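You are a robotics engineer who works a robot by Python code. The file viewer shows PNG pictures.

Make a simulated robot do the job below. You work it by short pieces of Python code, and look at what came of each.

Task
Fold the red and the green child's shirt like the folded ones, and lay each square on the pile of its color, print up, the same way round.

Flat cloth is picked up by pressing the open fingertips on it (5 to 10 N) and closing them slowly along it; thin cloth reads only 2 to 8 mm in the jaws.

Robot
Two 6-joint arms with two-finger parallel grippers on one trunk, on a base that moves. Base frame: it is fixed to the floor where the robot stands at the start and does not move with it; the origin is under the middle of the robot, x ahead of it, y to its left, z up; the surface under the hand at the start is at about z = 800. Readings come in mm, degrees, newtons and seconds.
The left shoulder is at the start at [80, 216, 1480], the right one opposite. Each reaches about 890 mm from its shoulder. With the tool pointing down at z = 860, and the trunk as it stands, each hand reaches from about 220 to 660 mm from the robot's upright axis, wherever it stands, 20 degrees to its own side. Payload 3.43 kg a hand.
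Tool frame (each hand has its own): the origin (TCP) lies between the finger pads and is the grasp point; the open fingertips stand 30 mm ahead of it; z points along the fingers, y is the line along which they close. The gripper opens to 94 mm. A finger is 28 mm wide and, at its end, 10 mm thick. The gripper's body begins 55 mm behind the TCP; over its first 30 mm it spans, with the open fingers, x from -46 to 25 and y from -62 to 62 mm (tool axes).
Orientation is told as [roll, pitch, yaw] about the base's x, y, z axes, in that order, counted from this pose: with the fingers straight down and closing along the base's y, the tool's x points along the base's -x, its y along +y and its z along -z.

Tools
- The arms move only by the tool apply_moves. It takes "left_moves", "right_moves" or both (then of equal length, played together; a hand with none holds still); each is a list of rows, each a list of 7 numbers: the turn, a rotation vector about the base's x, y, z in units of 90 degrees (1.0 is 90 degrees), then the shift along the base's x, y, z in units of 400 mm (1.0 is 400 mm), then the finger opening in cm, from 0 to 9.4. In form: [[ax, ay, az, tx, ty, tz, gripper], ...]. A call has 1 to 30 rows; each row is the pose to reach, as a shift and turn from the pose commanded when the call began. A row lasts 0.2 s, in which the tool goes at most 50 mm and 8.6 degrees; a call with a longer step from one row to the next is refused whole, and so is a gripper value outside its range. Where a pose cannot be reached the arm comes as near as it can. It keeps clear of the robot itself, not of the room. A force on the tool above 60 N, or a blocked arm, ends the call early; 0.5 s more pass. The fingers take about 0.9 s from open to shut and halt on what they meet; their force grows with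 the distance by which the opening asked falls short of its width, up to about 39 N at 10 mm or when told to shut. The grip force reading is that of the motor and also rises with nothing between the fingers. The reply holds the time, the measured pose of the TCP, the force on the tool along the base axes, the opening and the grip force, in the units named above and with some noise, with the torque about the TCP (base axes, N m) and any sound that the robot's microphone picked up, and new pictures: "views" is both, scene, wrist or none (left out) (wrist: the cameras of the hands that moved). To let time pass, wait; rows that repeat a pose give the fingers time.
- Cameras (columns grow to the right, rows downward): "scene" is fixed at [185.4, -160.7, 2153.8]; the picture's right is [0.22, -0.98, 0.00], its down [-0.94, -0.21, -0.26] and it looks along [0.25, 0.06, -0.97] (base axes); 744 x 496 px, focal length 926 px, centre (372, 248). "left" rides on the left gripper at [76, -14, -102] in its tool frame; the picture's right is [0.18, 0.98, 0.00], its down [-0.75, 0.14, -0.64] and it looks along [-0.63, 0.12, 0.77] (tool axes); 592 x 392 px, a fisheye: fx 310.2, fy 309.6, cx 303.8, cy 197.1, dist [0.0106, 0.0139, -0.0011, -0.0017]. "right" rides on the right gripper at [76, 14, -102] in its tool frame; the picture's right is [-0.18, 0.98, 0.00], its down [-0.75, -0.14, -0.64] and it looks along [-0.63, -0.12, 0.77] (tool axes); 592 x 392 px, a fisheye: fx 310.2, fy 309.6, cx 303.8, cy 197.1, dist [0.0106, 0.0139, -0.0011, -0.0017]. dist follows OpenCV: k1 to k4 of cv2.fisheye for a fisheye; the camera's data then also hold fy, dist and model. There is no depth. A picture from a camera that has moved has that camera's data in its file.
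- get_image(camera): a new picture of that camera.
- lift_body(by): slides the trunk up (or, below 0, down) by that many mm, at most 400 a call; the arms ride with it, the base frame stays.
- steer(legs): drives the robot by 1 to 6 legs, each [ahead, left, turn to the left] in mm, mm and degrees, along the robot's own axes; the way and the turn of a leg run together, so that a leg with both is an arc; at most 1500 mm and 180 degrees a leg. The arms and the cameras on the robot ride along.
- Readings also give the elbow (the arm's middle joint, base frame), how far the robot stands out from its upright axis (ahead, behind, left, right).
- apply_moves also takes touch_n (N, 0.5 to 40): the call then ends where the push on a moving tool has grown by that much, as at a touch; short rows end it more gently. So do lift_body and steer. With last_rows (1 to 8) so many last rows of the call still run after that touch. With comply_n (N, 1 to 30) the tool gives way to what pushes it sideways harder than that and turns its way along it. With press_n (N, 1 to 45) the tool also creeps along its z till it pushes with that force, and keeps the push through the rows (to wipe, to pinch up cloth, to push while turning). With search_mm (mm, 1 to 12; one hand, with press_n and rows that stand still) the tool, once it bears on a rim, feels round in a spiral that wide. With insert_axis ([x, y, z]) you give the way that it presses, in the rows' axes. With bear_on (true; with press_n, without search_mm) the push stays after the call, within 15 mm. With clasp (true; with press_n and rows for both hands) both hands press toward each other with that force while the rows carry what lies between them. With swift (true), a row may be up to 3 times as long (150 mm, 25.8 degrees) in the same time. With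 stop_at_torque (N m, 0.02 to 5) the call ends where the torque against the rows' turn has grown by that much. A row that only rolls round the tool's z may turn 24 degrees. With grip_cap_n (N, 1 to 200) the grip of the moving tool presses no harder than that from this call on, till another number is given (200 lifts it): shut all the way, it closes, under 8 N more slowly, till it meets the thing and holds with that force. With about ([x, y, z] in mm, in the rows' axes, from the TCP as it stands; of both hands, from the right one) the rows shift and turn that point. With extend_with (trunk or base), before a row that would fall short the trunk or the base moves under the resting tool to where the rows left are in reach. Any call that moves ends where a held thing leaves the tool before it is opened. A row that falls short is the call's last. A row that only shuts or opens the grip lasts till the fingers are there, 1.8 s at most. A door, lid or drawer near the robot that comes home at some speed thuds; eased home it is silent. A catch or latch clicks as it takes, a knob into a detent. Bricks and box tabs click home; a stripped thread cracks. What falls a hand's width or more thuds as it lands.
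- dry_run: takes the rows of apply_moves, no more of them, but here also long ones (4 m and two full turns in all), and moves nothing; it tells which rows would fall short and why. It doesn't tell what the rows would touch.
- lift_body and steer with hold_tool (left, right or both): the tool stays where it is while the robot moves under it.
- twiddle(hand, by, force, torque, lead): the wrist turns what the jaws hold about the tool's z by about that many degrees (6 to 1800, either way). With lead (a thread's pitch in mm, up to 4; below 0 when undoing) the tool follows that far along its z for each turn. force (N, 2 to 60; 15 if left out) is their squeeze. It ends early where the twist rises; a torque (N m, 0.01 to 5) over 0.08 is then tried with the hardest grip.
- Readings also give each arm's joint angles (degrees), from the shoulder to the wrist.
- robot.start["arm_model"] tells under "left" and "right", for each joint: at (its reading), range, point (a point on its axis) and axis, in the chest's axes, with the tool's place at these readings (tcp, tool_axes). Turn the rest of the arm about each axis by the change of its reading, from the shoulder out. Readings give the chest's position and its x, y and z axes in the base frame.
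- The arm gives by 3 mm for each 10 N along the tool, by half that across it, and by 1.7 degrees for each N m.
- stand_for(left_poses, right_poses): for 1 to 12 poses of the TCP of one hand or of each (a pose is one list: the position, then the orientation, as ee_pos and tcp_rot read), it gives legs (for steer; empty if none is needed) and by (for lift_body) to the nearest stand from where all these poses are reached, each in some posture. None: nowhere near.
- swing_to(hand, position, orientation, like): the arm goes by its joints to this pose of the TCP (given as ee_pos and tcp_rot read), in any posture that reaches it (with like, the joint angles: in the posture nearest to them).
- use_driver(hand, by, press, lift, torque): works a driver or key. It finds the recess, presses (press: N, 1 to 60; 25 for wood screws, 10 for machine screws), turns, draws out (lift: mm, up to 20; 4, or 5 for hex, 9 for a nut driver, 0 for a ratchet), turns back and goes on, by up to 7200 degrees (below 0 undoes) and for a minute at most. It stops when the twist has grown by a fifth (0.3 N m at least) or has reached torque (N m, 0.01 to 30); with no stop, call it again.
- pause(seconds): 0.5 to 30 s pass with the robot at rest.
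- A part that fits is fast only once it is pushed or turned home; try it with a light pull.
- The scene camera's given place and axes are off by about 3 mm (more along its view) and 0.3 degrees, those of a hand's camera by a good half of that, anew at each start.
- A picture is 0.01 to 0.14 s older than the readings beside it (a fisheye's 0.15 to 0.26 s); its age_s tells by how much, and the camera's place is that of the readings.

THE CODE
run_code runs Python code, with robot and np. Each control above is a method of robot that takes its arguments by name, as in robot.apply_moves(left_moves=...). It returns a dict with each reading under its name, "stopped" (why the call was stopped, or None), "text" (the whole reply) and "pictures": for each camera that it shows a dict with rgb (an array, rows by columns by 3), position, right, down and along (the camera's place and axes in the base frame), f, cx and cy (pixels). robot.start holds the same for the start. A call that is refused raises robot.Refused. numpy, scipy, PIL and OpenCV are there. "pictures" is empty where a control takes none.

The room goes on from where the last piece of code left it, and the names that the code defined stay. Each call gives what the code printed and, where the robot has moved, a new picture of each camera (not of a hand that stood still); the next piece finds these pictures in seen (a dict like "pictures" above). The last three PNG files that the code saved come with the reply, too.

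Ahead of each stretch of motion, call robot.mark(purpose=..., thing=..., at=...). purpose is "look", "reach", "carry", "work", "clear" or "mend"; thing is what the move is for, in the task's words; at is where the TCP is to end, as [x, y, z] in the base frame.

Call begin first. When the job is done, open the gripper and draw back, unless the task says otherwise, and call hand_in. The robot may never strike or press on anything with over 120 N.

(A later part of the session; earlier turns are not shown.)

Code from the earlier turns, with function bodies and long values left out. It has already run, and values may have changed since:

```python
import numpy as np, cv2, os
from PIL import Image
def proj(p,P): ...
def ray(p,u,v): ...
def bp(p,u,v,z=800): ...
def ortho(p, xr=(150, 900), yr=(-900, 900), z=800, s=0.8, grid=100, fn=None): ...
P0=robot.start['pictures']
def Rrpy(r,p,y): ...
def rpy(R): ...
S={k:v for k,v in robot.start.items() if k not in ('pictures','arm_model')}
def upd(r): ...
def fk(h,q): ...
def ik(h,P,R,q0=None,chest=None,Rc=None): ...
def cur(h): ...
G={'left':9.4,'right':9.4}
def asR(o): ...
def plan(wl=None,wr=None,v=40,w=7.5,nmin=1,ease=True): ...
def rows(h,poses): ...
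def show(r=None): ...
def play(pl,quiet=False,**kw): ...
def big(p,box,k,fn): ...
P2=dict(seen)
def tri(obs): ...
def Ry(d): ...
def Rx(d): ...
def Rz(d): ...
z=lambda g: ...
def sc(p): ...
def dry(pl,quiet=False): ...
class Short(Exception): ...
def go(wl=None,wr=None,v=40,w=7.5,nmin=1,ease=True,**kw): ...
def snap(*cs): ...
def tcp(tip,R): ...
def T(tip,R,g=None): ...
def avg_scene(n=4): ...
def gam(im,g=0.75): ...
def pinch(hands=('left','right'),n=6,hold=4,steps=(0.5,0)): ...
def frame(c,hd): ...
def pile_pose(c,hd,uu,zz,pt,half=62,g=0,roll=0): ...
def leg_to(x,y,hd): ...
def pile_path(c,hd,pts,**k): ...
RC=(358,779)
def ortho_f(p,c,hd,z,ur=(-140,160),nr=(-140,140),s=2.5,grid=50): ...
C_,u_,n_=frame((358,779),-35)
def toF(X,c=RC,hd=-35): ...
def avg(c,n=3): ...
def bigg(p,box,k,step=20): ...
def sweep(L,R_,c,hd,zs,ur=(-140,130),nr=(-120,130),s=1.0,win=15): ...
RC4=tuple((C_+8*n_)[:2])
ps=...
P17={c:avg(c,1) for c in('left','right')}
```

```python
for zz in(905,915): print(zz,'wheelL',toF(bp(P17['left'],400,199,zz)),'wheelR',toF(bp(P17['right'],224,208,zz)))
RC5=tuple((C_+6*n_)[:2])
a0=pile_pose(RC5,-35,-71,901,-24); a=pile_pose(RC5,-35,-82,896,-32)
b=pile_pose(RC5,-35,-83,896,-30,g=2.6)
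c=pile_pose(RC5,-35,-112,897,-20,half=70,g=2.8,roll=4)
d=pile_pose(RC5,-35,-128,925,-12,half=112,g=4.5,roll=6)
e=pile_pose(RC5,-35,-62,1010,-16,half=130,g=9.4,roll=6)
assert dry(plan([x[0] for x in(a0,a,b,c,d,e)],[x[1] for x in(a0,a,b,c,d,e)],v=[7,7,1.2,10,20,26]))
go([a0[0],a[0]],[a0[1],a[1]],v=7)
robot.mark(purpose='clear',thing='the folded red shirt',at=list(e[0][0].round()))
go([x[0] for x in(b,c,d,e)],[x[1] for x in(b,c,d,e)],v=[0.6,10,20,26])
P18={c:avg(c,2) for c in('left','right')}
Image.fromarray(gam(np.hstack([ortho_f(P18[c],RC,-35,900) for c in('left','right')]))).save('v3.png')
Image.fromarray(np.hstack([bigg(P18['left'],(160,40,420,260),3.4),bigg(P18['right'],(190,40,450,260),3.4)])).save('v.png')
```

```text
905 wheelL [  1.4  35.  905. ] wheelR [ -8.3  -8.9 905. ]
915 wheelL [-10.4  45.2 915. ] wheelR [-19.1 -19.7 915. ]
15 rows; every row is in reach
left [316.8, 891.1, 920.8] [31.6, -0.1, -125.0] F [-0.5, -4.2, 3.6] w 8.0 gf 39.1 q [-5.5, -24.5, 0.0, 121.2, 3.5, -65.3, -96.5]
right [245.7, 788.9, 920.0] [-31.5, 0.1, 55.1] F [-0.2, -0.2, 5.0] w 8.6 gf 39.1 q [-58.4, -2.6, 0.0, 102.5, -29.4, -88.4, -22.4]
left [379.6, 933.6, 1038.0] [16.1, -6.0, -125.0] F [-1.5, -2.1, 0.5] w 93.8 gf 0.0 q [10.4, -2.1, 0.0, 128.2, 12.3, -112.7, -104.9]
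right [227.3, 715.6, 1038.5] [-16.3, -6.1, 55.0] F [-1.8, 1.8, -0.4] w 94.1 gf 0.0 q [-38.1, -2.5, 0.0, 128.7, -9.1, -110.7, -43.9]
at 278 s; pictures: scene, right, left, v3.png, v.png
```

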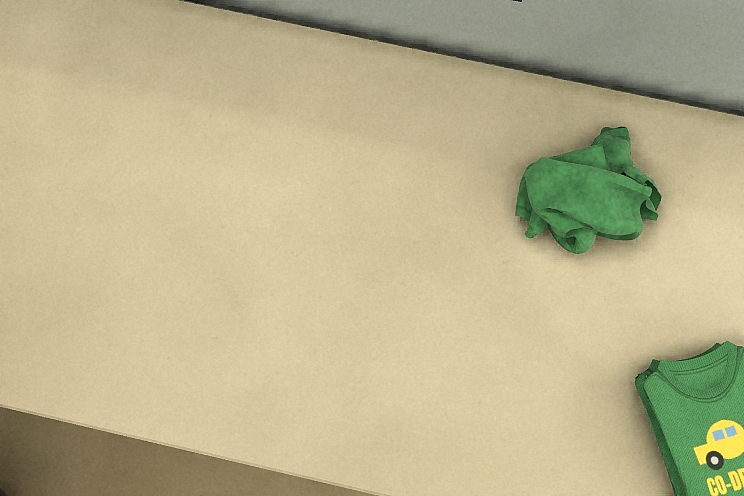

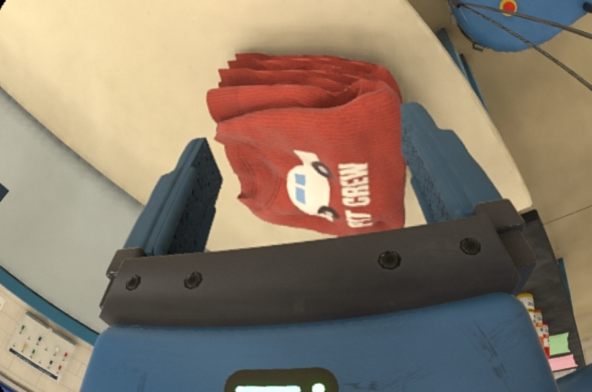

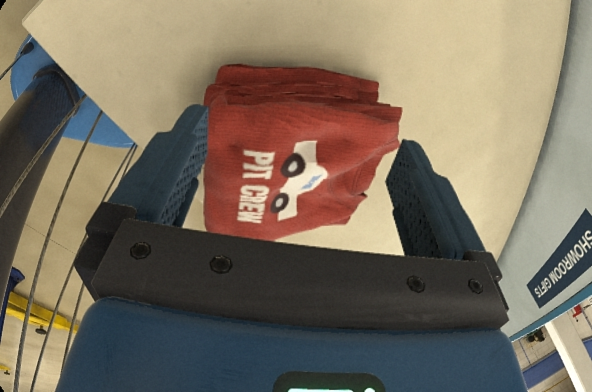

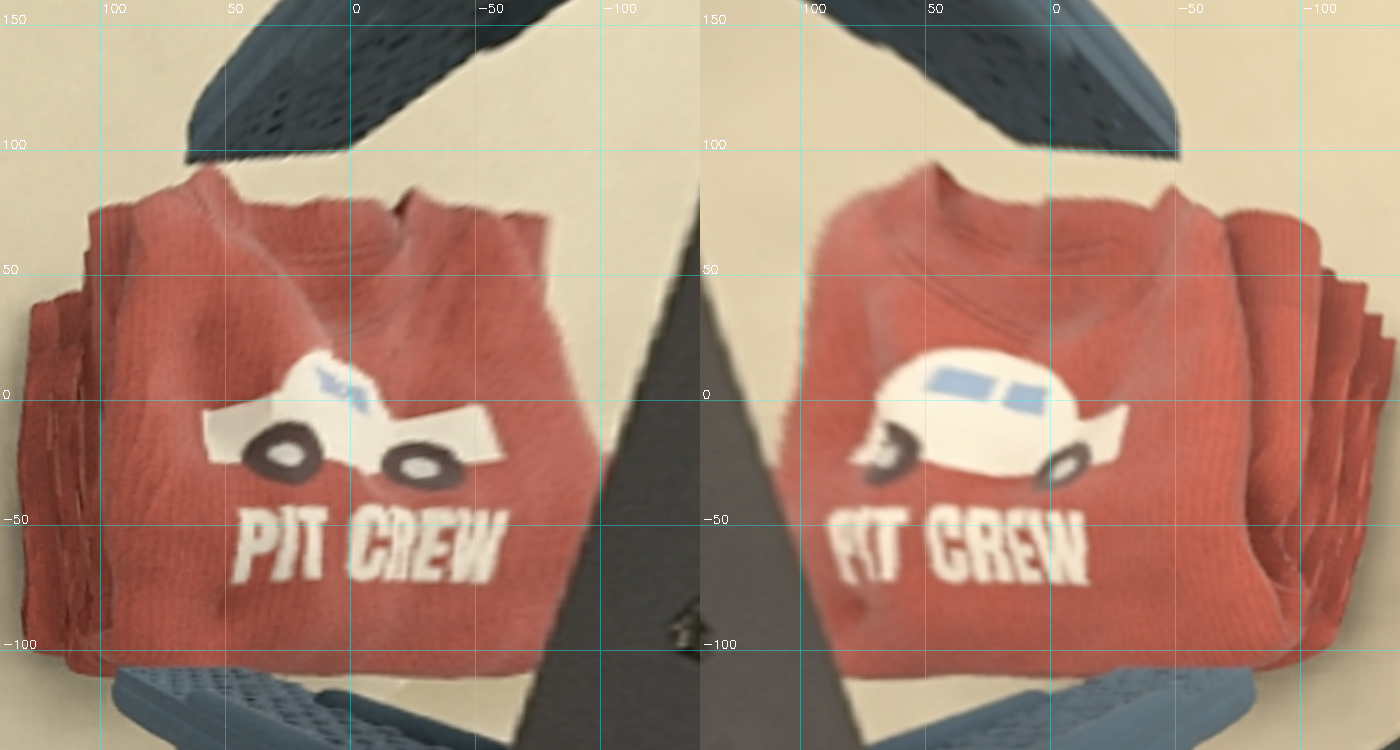

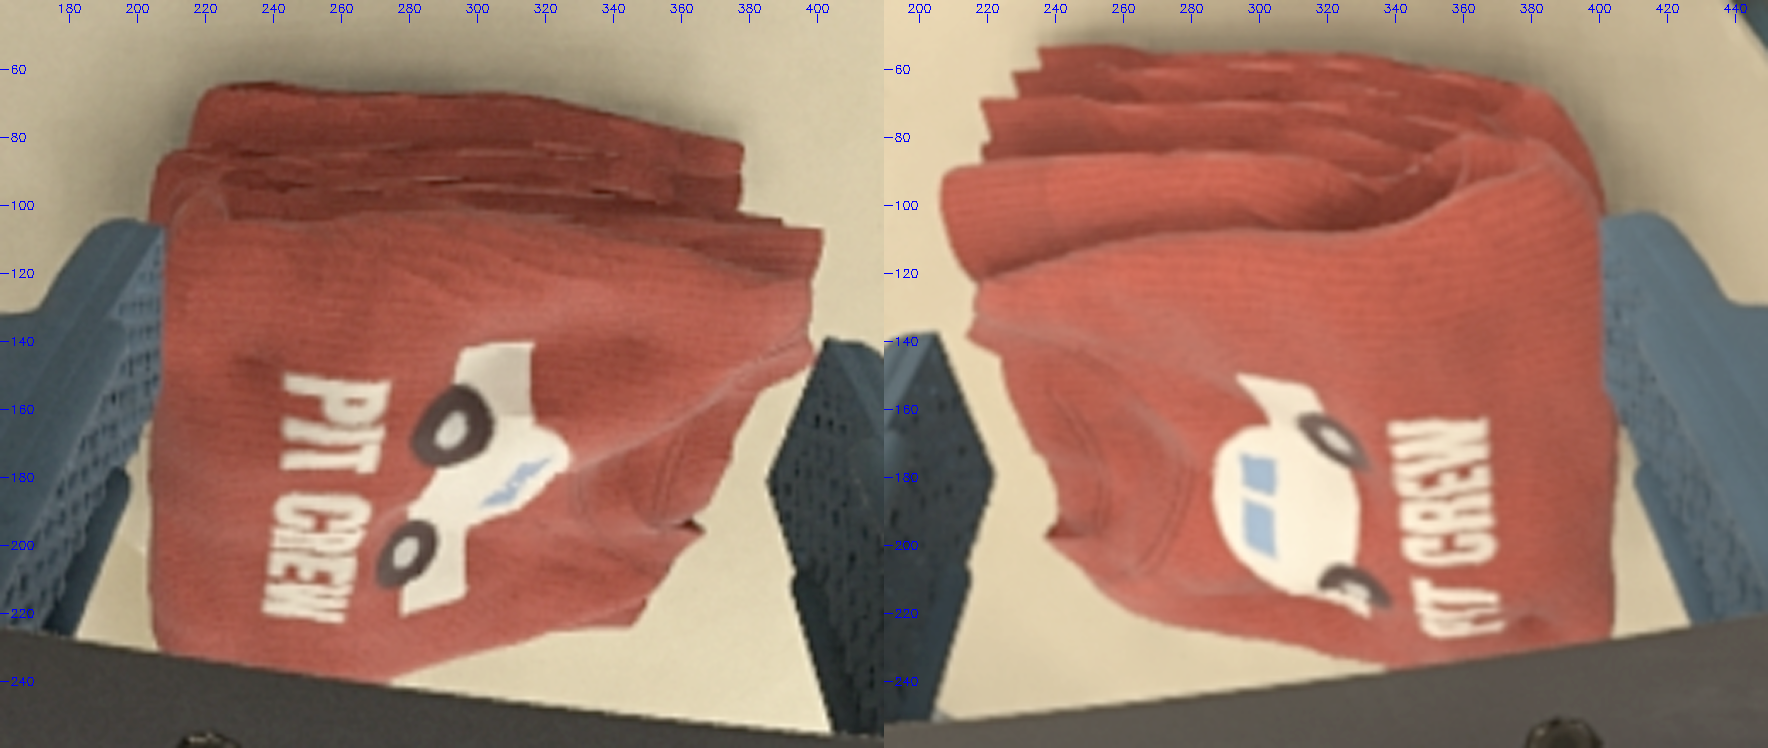

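```python
sp=avg_scene(8)
Image.fromarray(bigg(sp,(500,110,680,270),7)).save('v.png')
a=bigg(P0['right'],(120,50,290,210),5); b=bigg(P2['right'],(480,90,592,250),5)
Image.fromarray(np.hstack([a,b])).save('v2.png')
```

```text
at 278 s; pictures: v.png, v2.png
```

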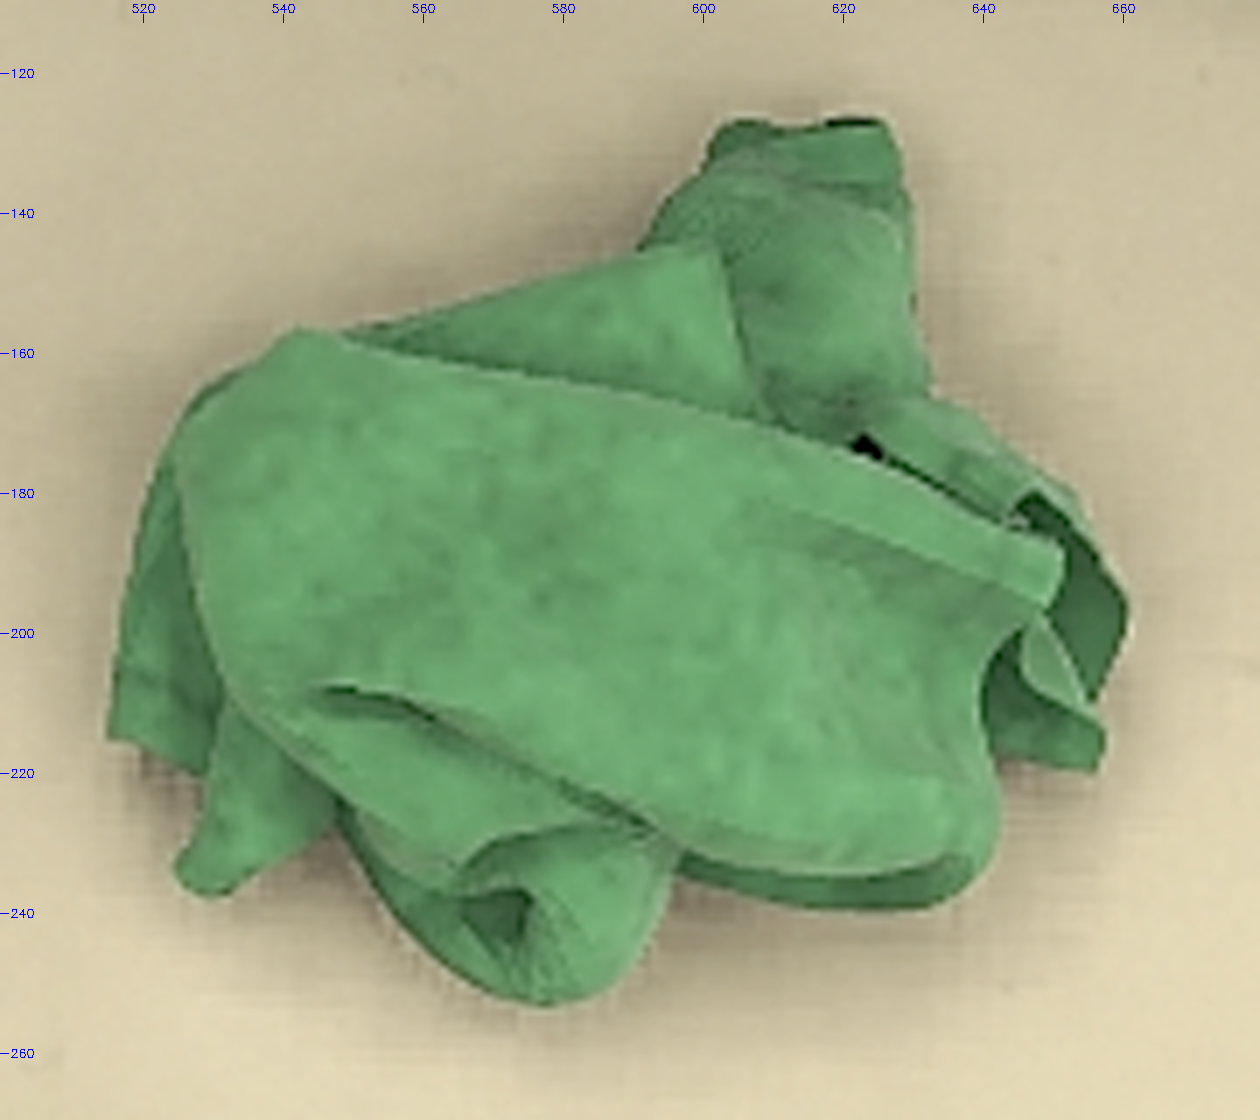

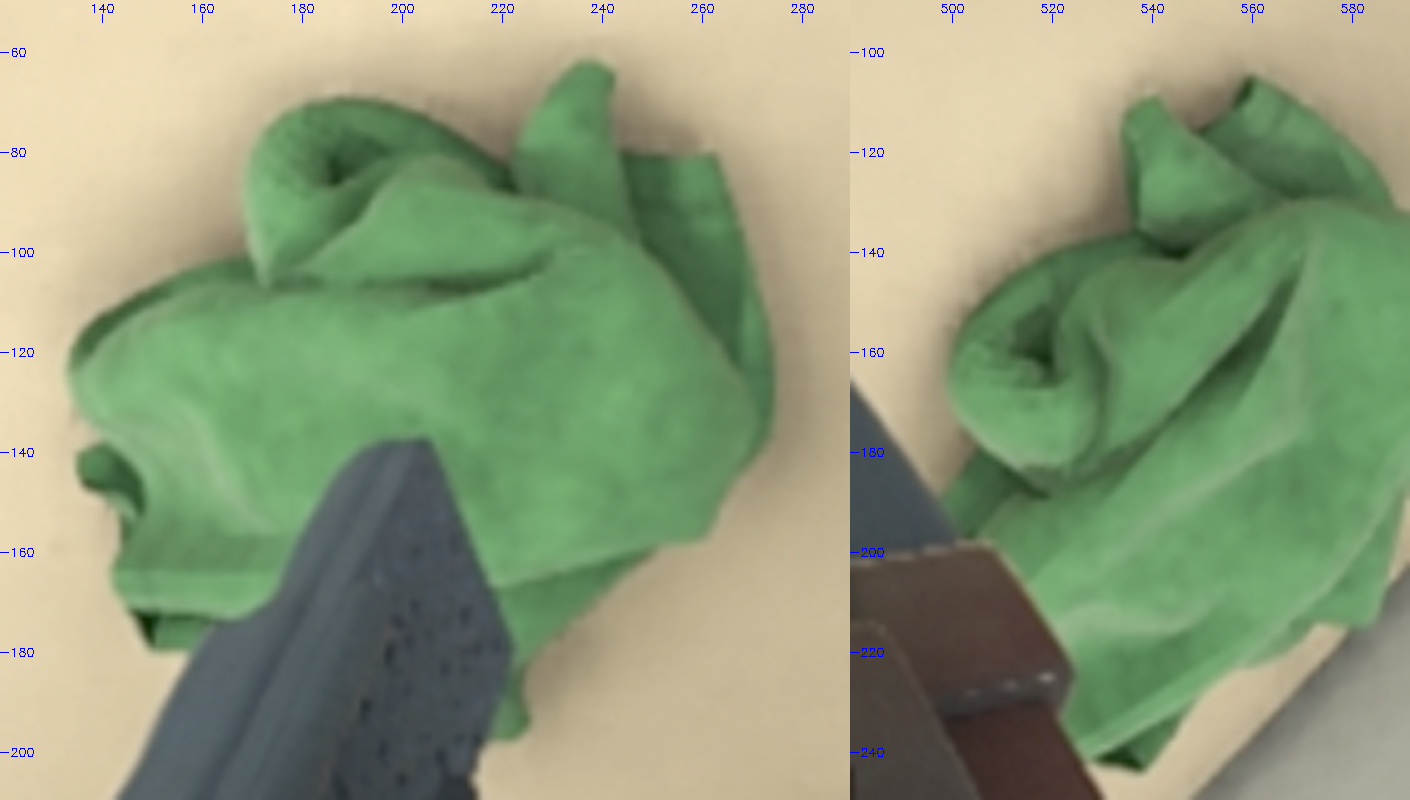

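```python
lg=leg_to(-5,-335,0); print(lg)
robot.mark(purpose='reach',thing='the green shirt',at=[645,-290,840])
r=upd(robot.steer(legs=[lg])); show(); print(S['robot x, y, heading'],S['chest position'])
```

```text
[349.7, -1180.0, 23.3]
left [426.5, -92.4, 1037.5] [16.1, -6.0, -101.1] F [-0.7, -2.0, 0.8] w 93.8 gf 0.0 q [10.4, -2.2, 0.0, 128.2, 12.3, -112.6, -104.9]
right [374.9, -353.6, 1038.4] [-16.4, -6.0, 78.7] F [-3.4, -1.0, 1.1] w 94.1 gf 0.0 q [-38.1, -2.6, 0.0, 128.8, -9.1, -110.7, -43.9]
[3.1, -332.3, 0.6] [-1.0, -332.7, 1440.0]
at 285 s; pictures: scene, right, left
```

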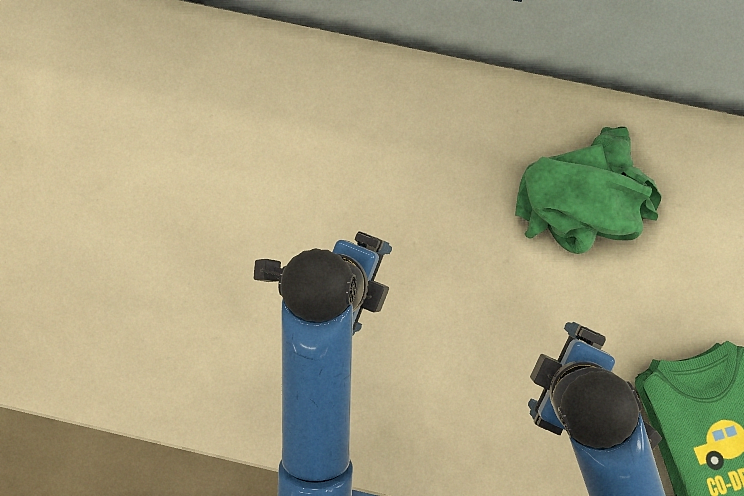

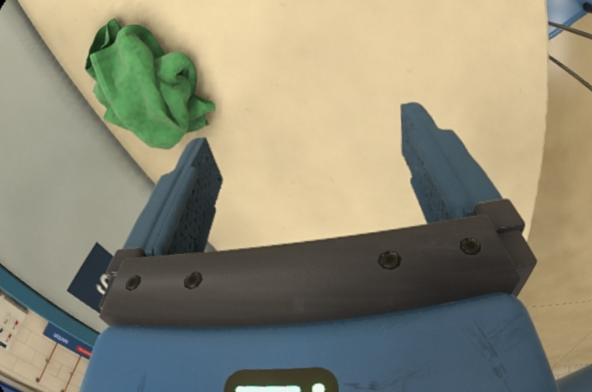

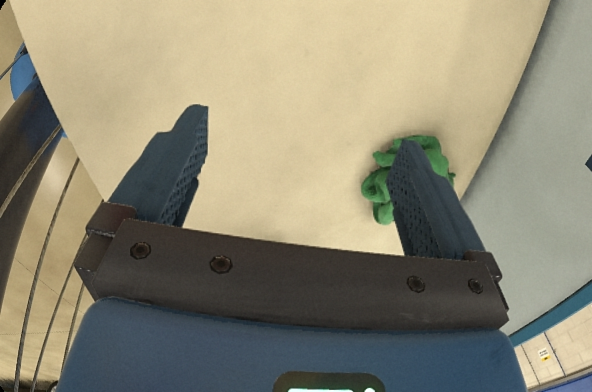

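```python
go([((540,-180,1000),Ry(-10)@Rrpy(0,0,-70),9.4),((630,-262,945),Ry(-3)@Rrpy(0,0,-50),9.4)],[((540,-450,1000),Ry(-12)@Rrpy(0,0,55),9.4),((690,-470,950),Ry(-10)@Rrpy(0,0,40),9.4)],v=38)
Q1={c:avg(c,3) for c in('left','right')}
Image.fromarray(bigg(Q1['left'],(150,0,470,270),4)).save('v.png'); Image.fromarray(bigg(Q1['right'],(120,0,470,270),4)).save('v2.png')
```

```text
left [629.7, -263.1, 945.2] [2.3, -2.1, -50.1] F [0.6, -1.5, 1.2] w 93.8 gf 0.1 q [-15.2, 35.4, 0.0, 58.4, -0.7, -90.7, -35.1]
right [690.2, -471.5, 950.1] [-6.4, -7.9, 40.3] F [-1.7, -1.0, 0.7] w 94.1 gf 0.1 q [-7.4, 40.0, 0.0, 50.5, -1.2, -80.4, -32.1]
at 288 s; pictures: scene, right, left, v.png, v2.png
```

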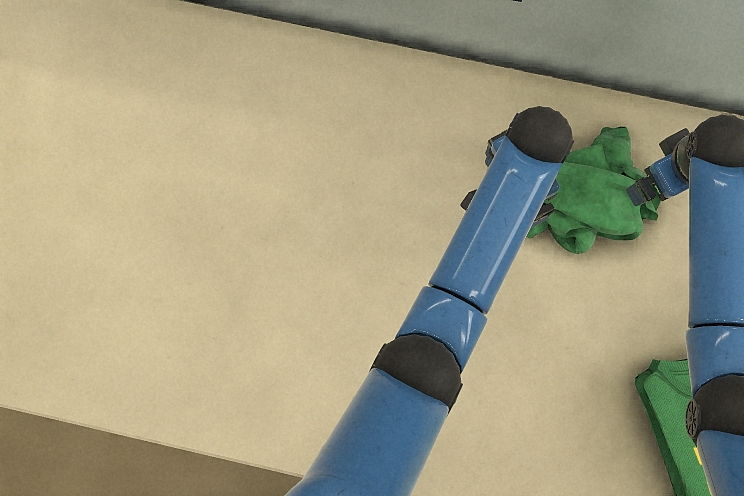

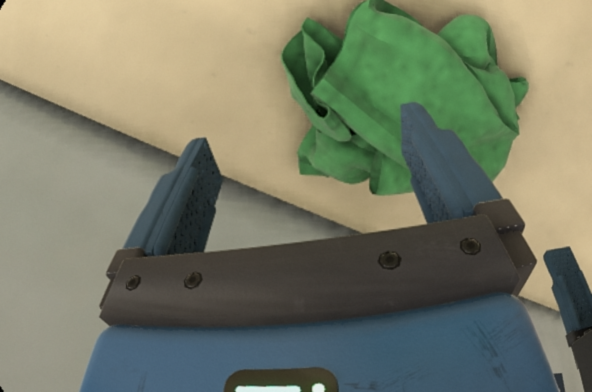

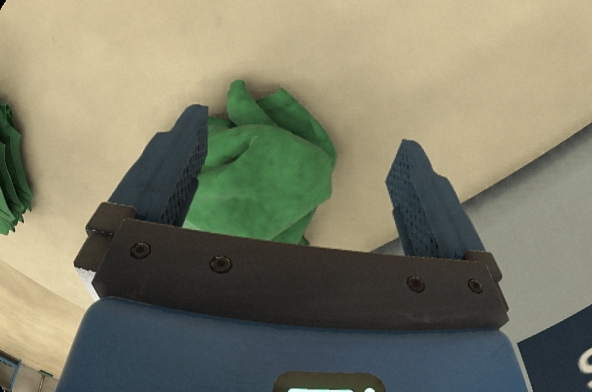

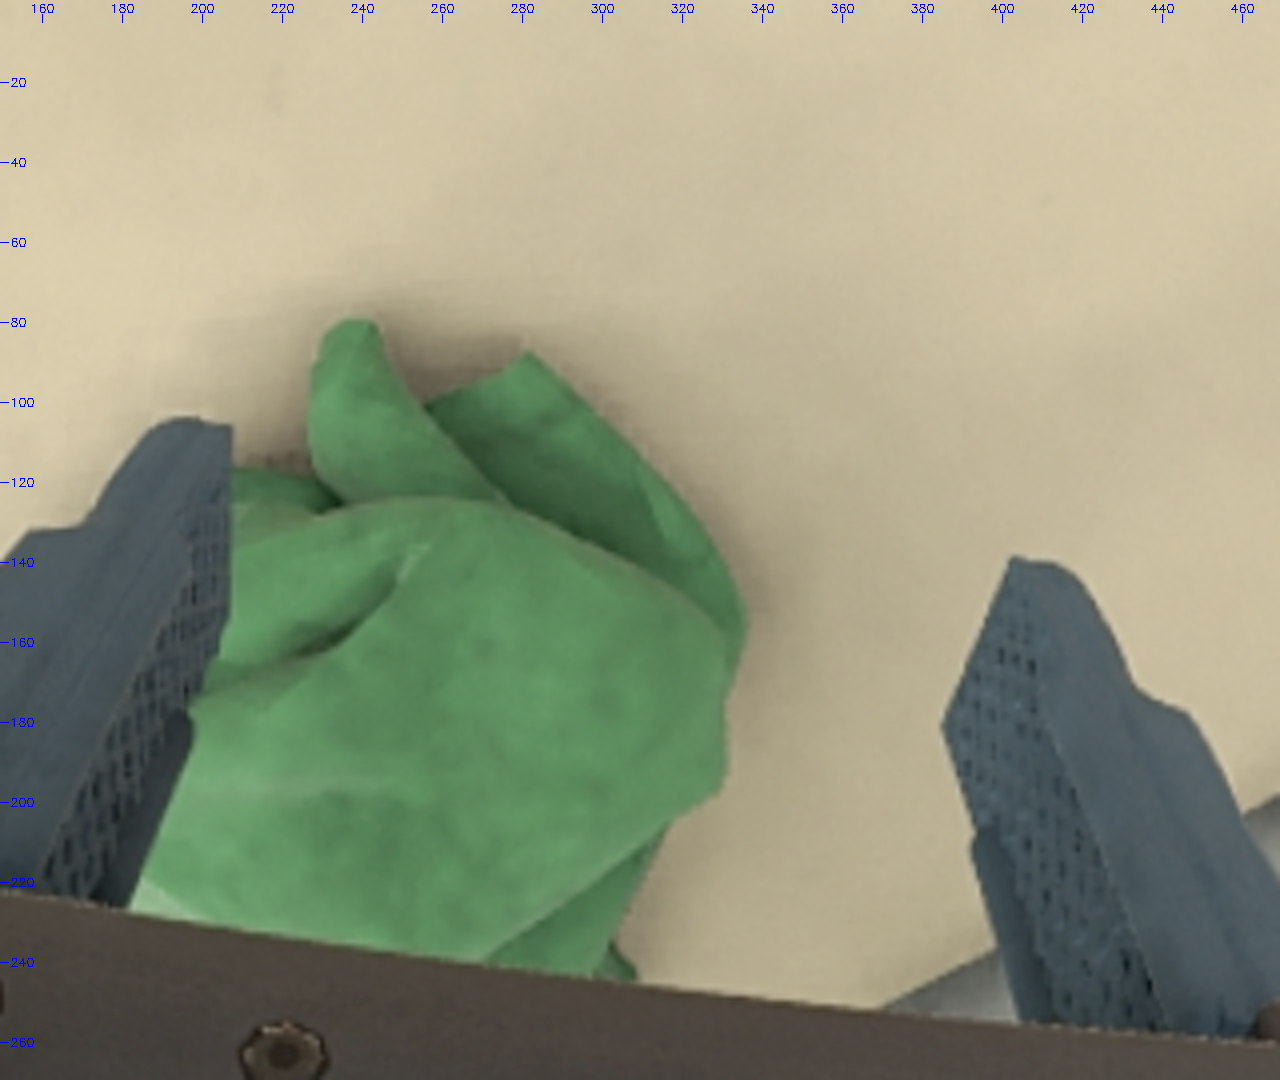

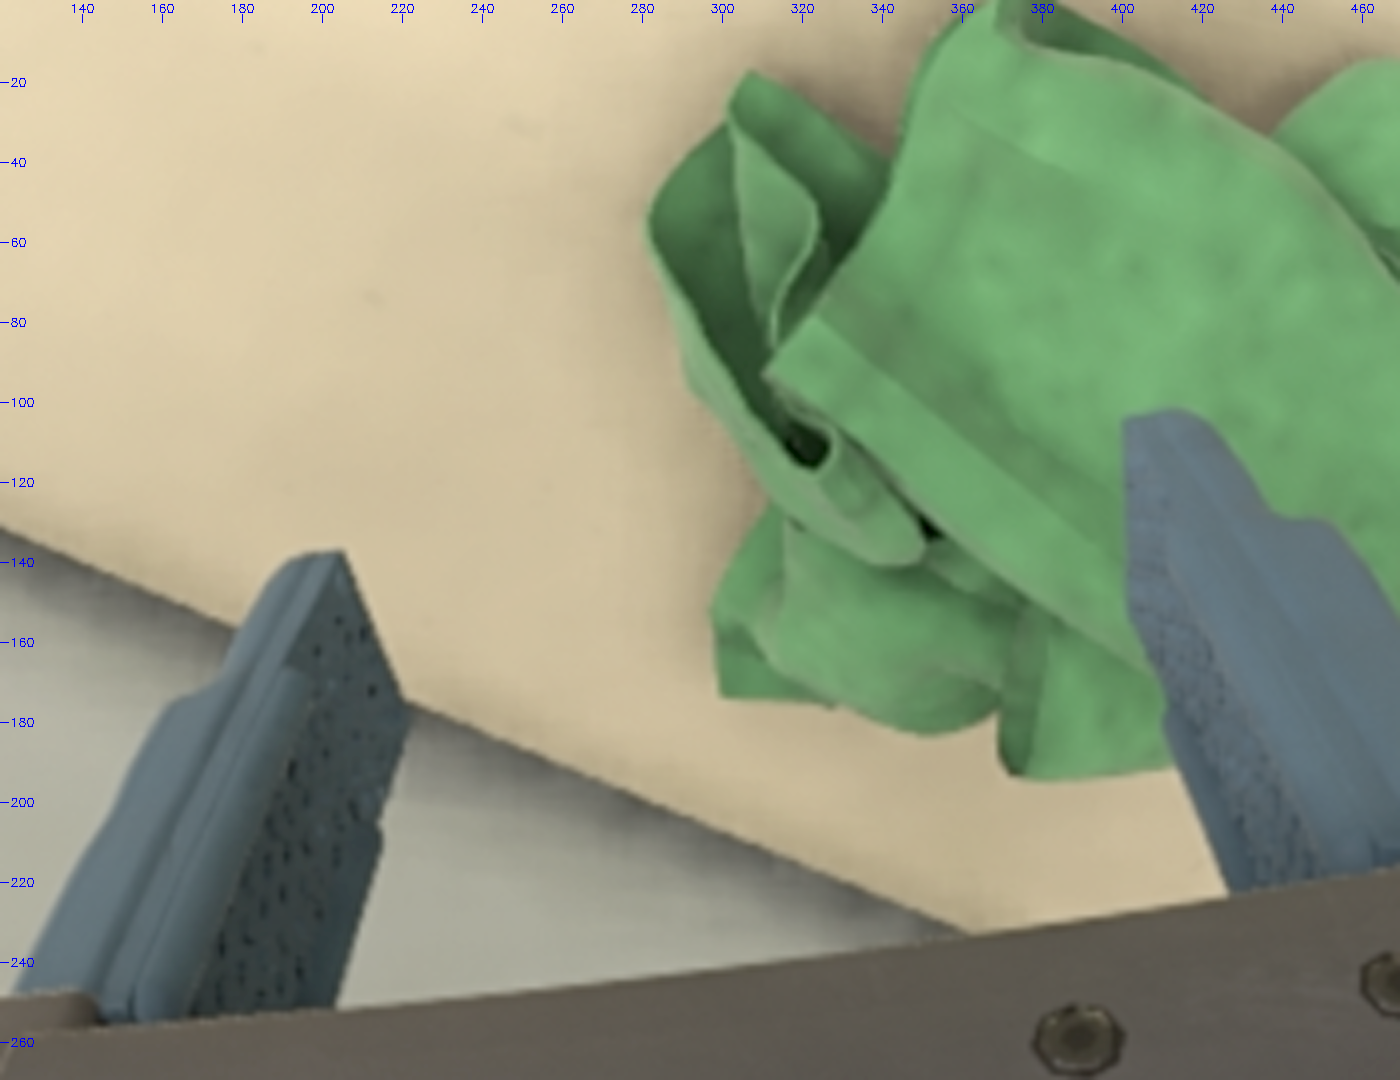

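```python
Qs=sp
for nm,a,b in [('hem corner',(311,93),(651,189)),('corner inner',(324,78),(649,196)),('low corner',(307,18),(657,218)),('B corner',(300,173),(626,127)),('C corner',(372,193),(601,144)),('near roll',(368,2),(640,232))]:
    print(nm,tri([(Q1['right'],*a),(Qs,*b)]))
print('A corner',tri([(Q1['left'],281,88),(Qs,515,215),(P0['right'],262,80)]),'tip',tri([(Q1['left'],238,80),(Qs,529,237),(P0['right'],237,62)]))
print('ridge left end',tri([(Q1['left'],329,197),(Qs,543,157),(P0['right'],260,157)]))
```

```text
hem corner (array([ 699.8, -466.5,  857.1]), array([1.3, 1.3]))
corner inner (array([ 687.4, -465. ,  856.1]), array([0., 0.]))
low corner (array([ 669.7, -491.1,  817. ]), array([1., 1.]))
B corner (array([ 805.1, -422.6,  820.1]), array([0.1, 0.1]))
C corner (array([ 747.7, -381.1,  868.4]), array([0.2, 0.2]))
near roll (array([ 634.7, -465.2,  836.8]), array([1.8, 1.8]))
A corner (array([ 631.4, -281.5,  808.5]), array([0.5, 0.4, 0.8])) tip (array([ 606.7, -310.3,  789.3]), array([0.2, 1.1, 0.9]))
ridge left end (array([ 714.2, -300.9,  855.2]), array([0.7, 1.2, 1.8]))
at 288 s; pictures: none, as the robot has not moved
```

```python
robot.mark(purpose='reach',thing='the green shirt (hem corner)',at=[688,-450,870])
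Rg=Ry(-20)@Rrpy(0,0,85)
go([((590,-200,975),Ry(-5)@Rrpy(0,0,-65),9.4),((560,-150,985),Ry(-8)@Rrpy(0,0,-75),9.4)],[T((695,-454,890),Rg,3.6),T((700,-451,868),Rg,3.6)],v=[25,14])
Q2={c:avg(c,2) for c in('right',)}
Image.fromarray(bigg(Q2['right'],(150,0,470,260),4)).save('v.png')
```

```text
left [560.0, -149.4, 984.5] [7.7, -2.1, -75.2] F [0.1, -1.6, 0.9] w 93.8 gf 0.0 q [-4.2, 17.6, 0.0, 93.9, -0.5, -103.6, -71.3]
right [689.8, -449.9, 896.4] [-20.1, -1.6, 85.5] F [-2.7, -1.4, 2.5] w 36.5 gf 0.2 q [-10.2, 34.6, 0.0, 48.8, -4.1, -63.5, -73.6]
at 291 s; pictures: scene, right, left, v.png
```

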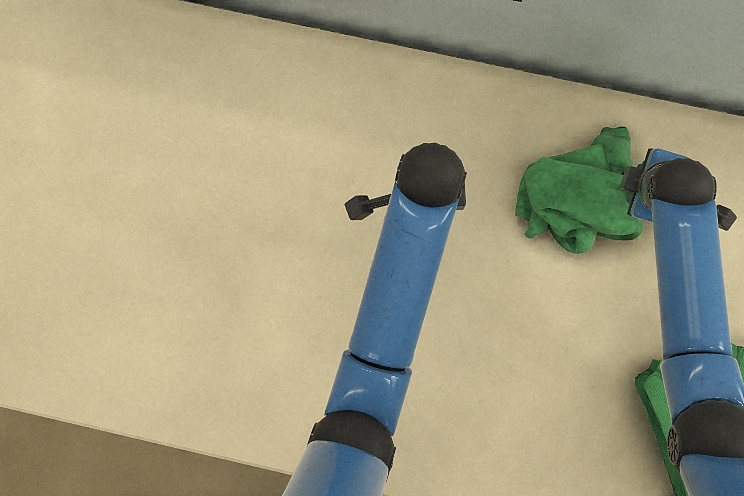

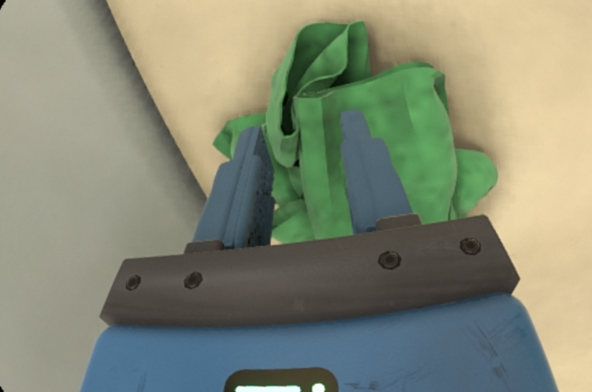

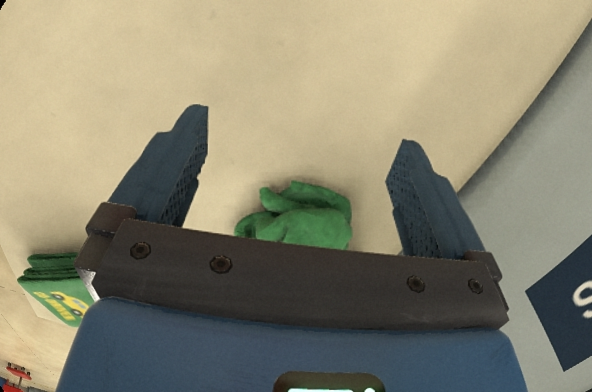

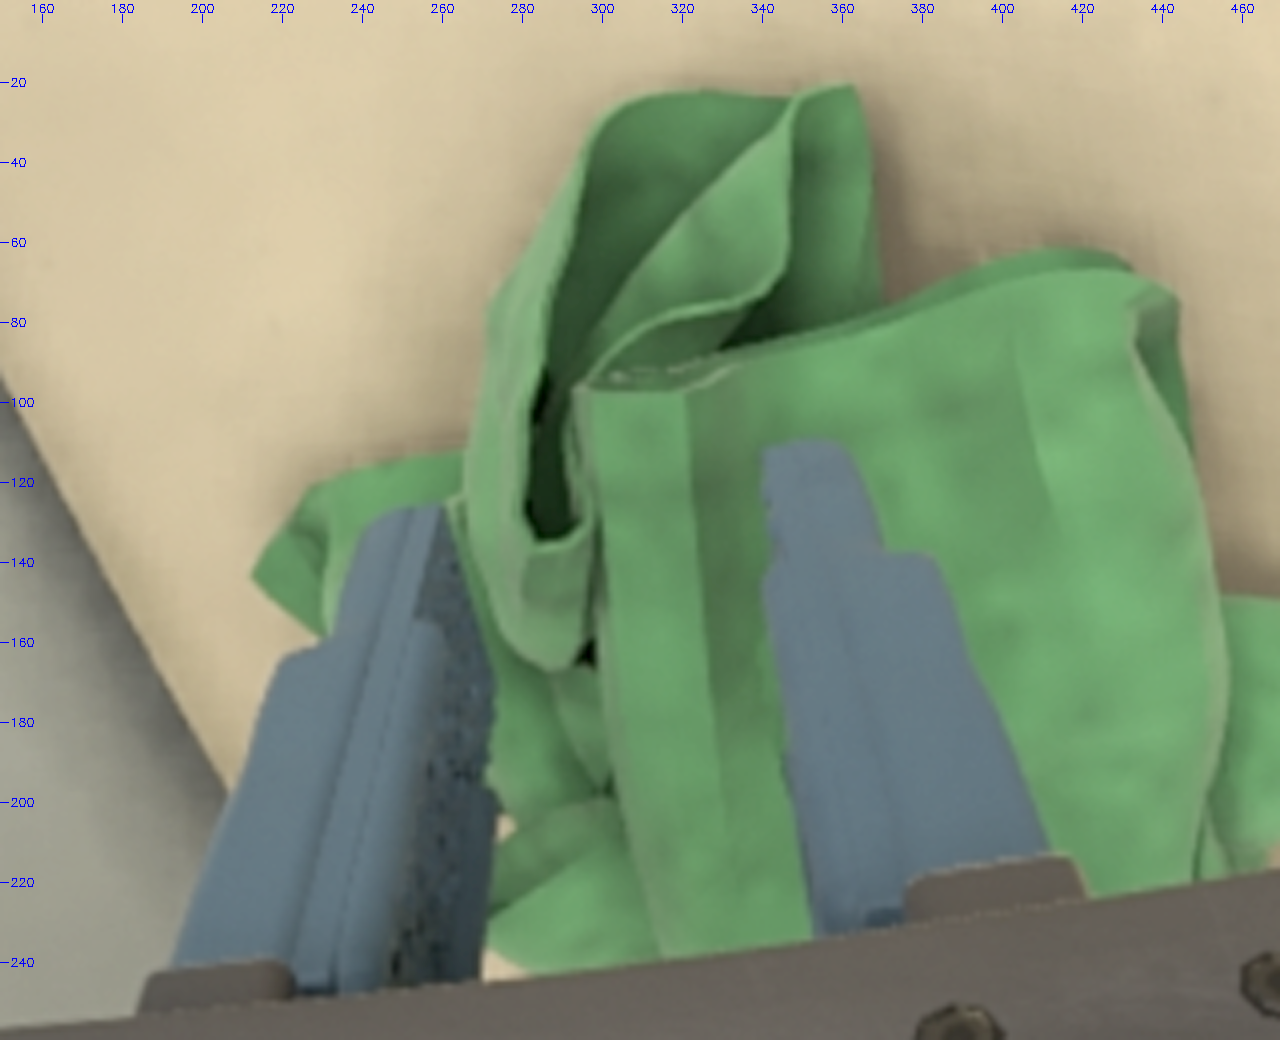

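```python
go(None,[T((695,-452,844),Rg,3.2)],v=10)
r=upd(robot.apply_moves(right_moves=[z(0)])); G['right']=0; show()
Q2={c:avg(c,1) for c in('right',)}
Image.fromarray(bigg(Q2['right'],(150,0,470,260),4)).save('v.png')
```

```text
left [560.3, -149.4, 985.0] [7.7, -2.1, -75.2] F [0.1, -1.6, 1.1] w 93.8 gf 0.0 q [-4.2, 17.6, 0.0, 94.0, -0.5, -103.7, -71.3]
right [685.5, -452.0, 871.9] [-19.7, -1.5, 85.2] F [-1.8, -1.1, 2.7] w 29.4 gf 0.0 q [-10.1, 35.6, 0.0, 42.5, -4.4, -58.8, -72.9]
left [560.2, -149.5, 985.1] [7.7, -2.1, -75.2] F [0.1, -1.6, 1.0] w 93.8 gf 0.1 q [-4.2, 17.6, 0.0, 94.0, -0.5, -103.7, -71.3]
right [684.8, -452.3, 872.3] [-19.6, -1.5, 85.2] F [-1.6, 1.1, 0.8] w 4.5 gf 27.5 q [-10.1, 35.4, 0.0, 42.9, -4.3, -59.0, -73.0]
at 294 s; pictures: scene, right, v.png
```

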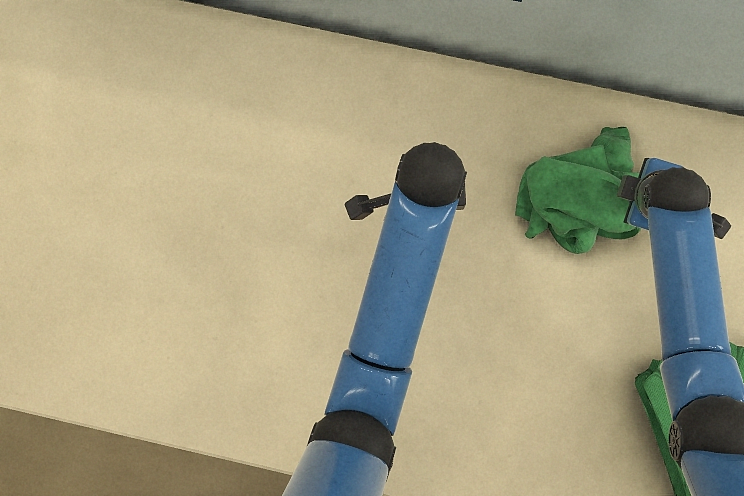

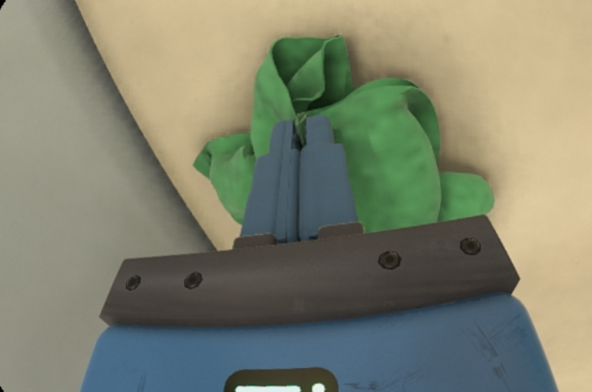

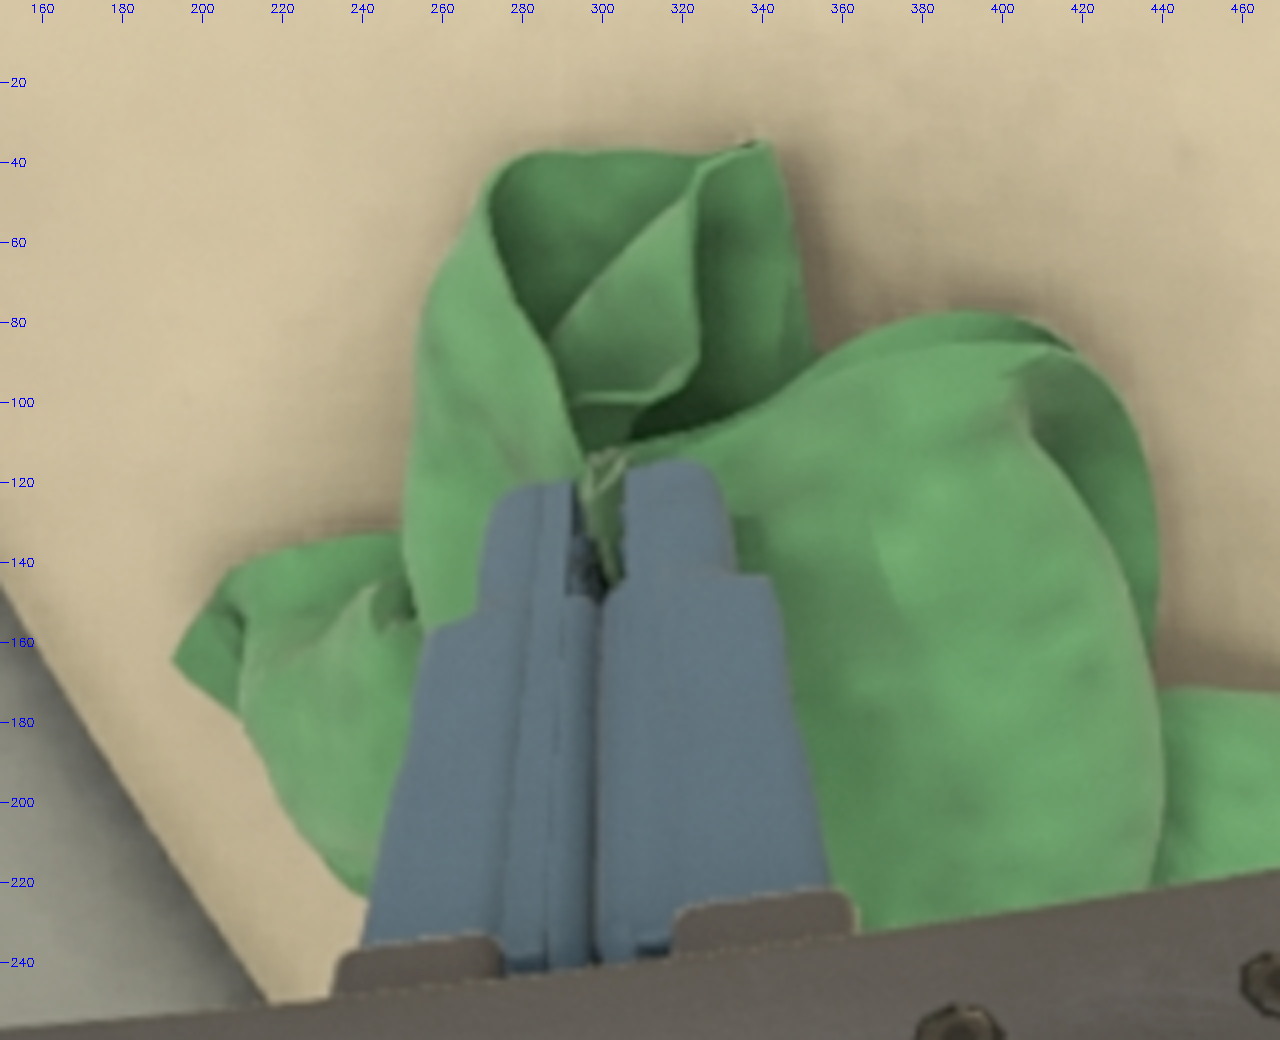

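```python
robot.mark(purpose='work',thing='the green shirt (shake it out)',at=[575,-400,1390])
RRz=Rrpy(0,0,85)
wr=[T((690,-440,920),Ry(-22)@RRz,0),T((660,-400,1080),Ry(-32)@RRz,0),T((625,-400,1240),Ry(-50)@RRz,0),T((605,-400,1385),Ry(-68)@RRz,0)]
RLv=lambda t,yaw=-70: Rz(yaw)@Ry(-t)@Rrpy(0,0,0)
wl=[((545,-130,1000),RLv(10,-74),9.4),((520,-110,1040),RLv(25,-70),9.4),((490,-100,1090),RLv(42,-66),9.4),((470,-100,1130),RLv(55,-64),9.4)]
go(wl,wr,v=[22,30,32,28])
```

```text
left [469.7, -99.4, 1129.7] [-0.5, -54.8, -63.6] F [-1.9, -1.2, 0.4] w 93.8 gf 0.1 q [27.8, 7.6, 0.0, 119.6, 61.7, -112.0, -58.9]
right [577.8, -399.5, 1396.1] [-68.1, -4.7, 88.4] F [-2.1, -1.7, -0.4] w 4.5 gf 27.8 q [-25.7, 35.9, 0.0, 132.9, -24.2, -101.7, -80.0]
at 299 s; pictures: scene, right, left
```

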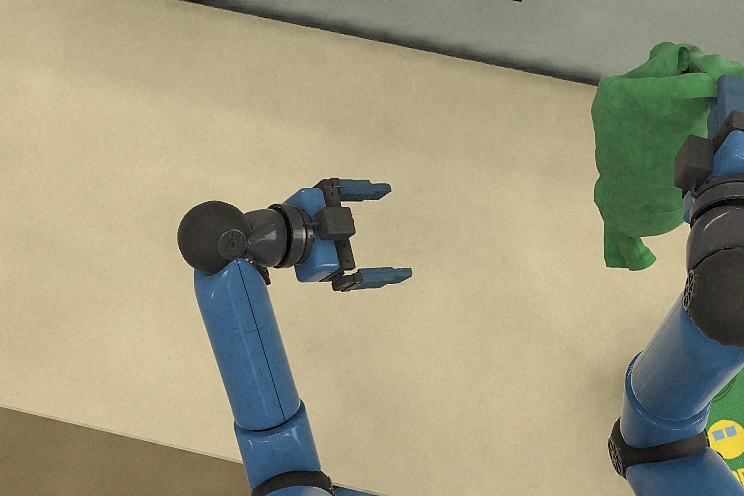

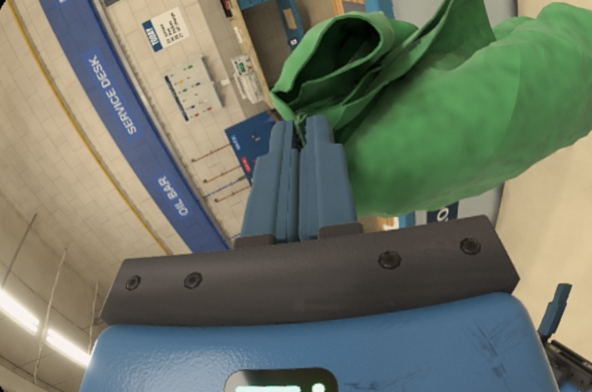

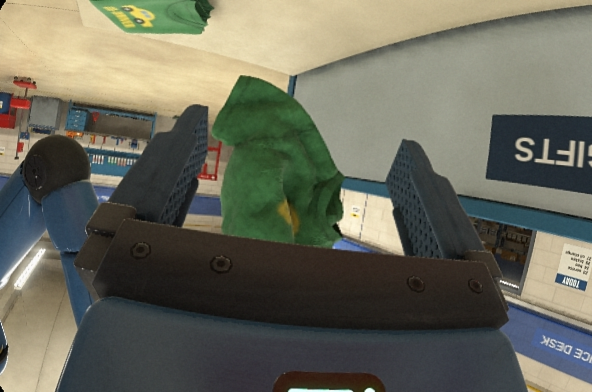

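```python
Q3={c:avg(c,3) for c in('left','right')}; Q3['scene']=avg_scene(3)
Image.fromarray(bigg(Q3['right'],(240,0,592,240),4)).save('v.png')
a=cv2.rotate(gam(big(Q3['left'],(190,60,370,260),5,None),0.6),cv2.ROTATE_180); b=bigg(Q3['scene'],(570,30,744,280),4)
Image.fromarray(np.hstack([a,b])).save('v2.png')
print('sleeve',tri([(Q3['left'],242,76),(Q3['scene'],606,267)]))
```

```text
sleeve (array([ 525.8, -389.7, 1004.2]), array([3.2, 3.2]))
at 300 s; pictures: v.png, v2.png
```

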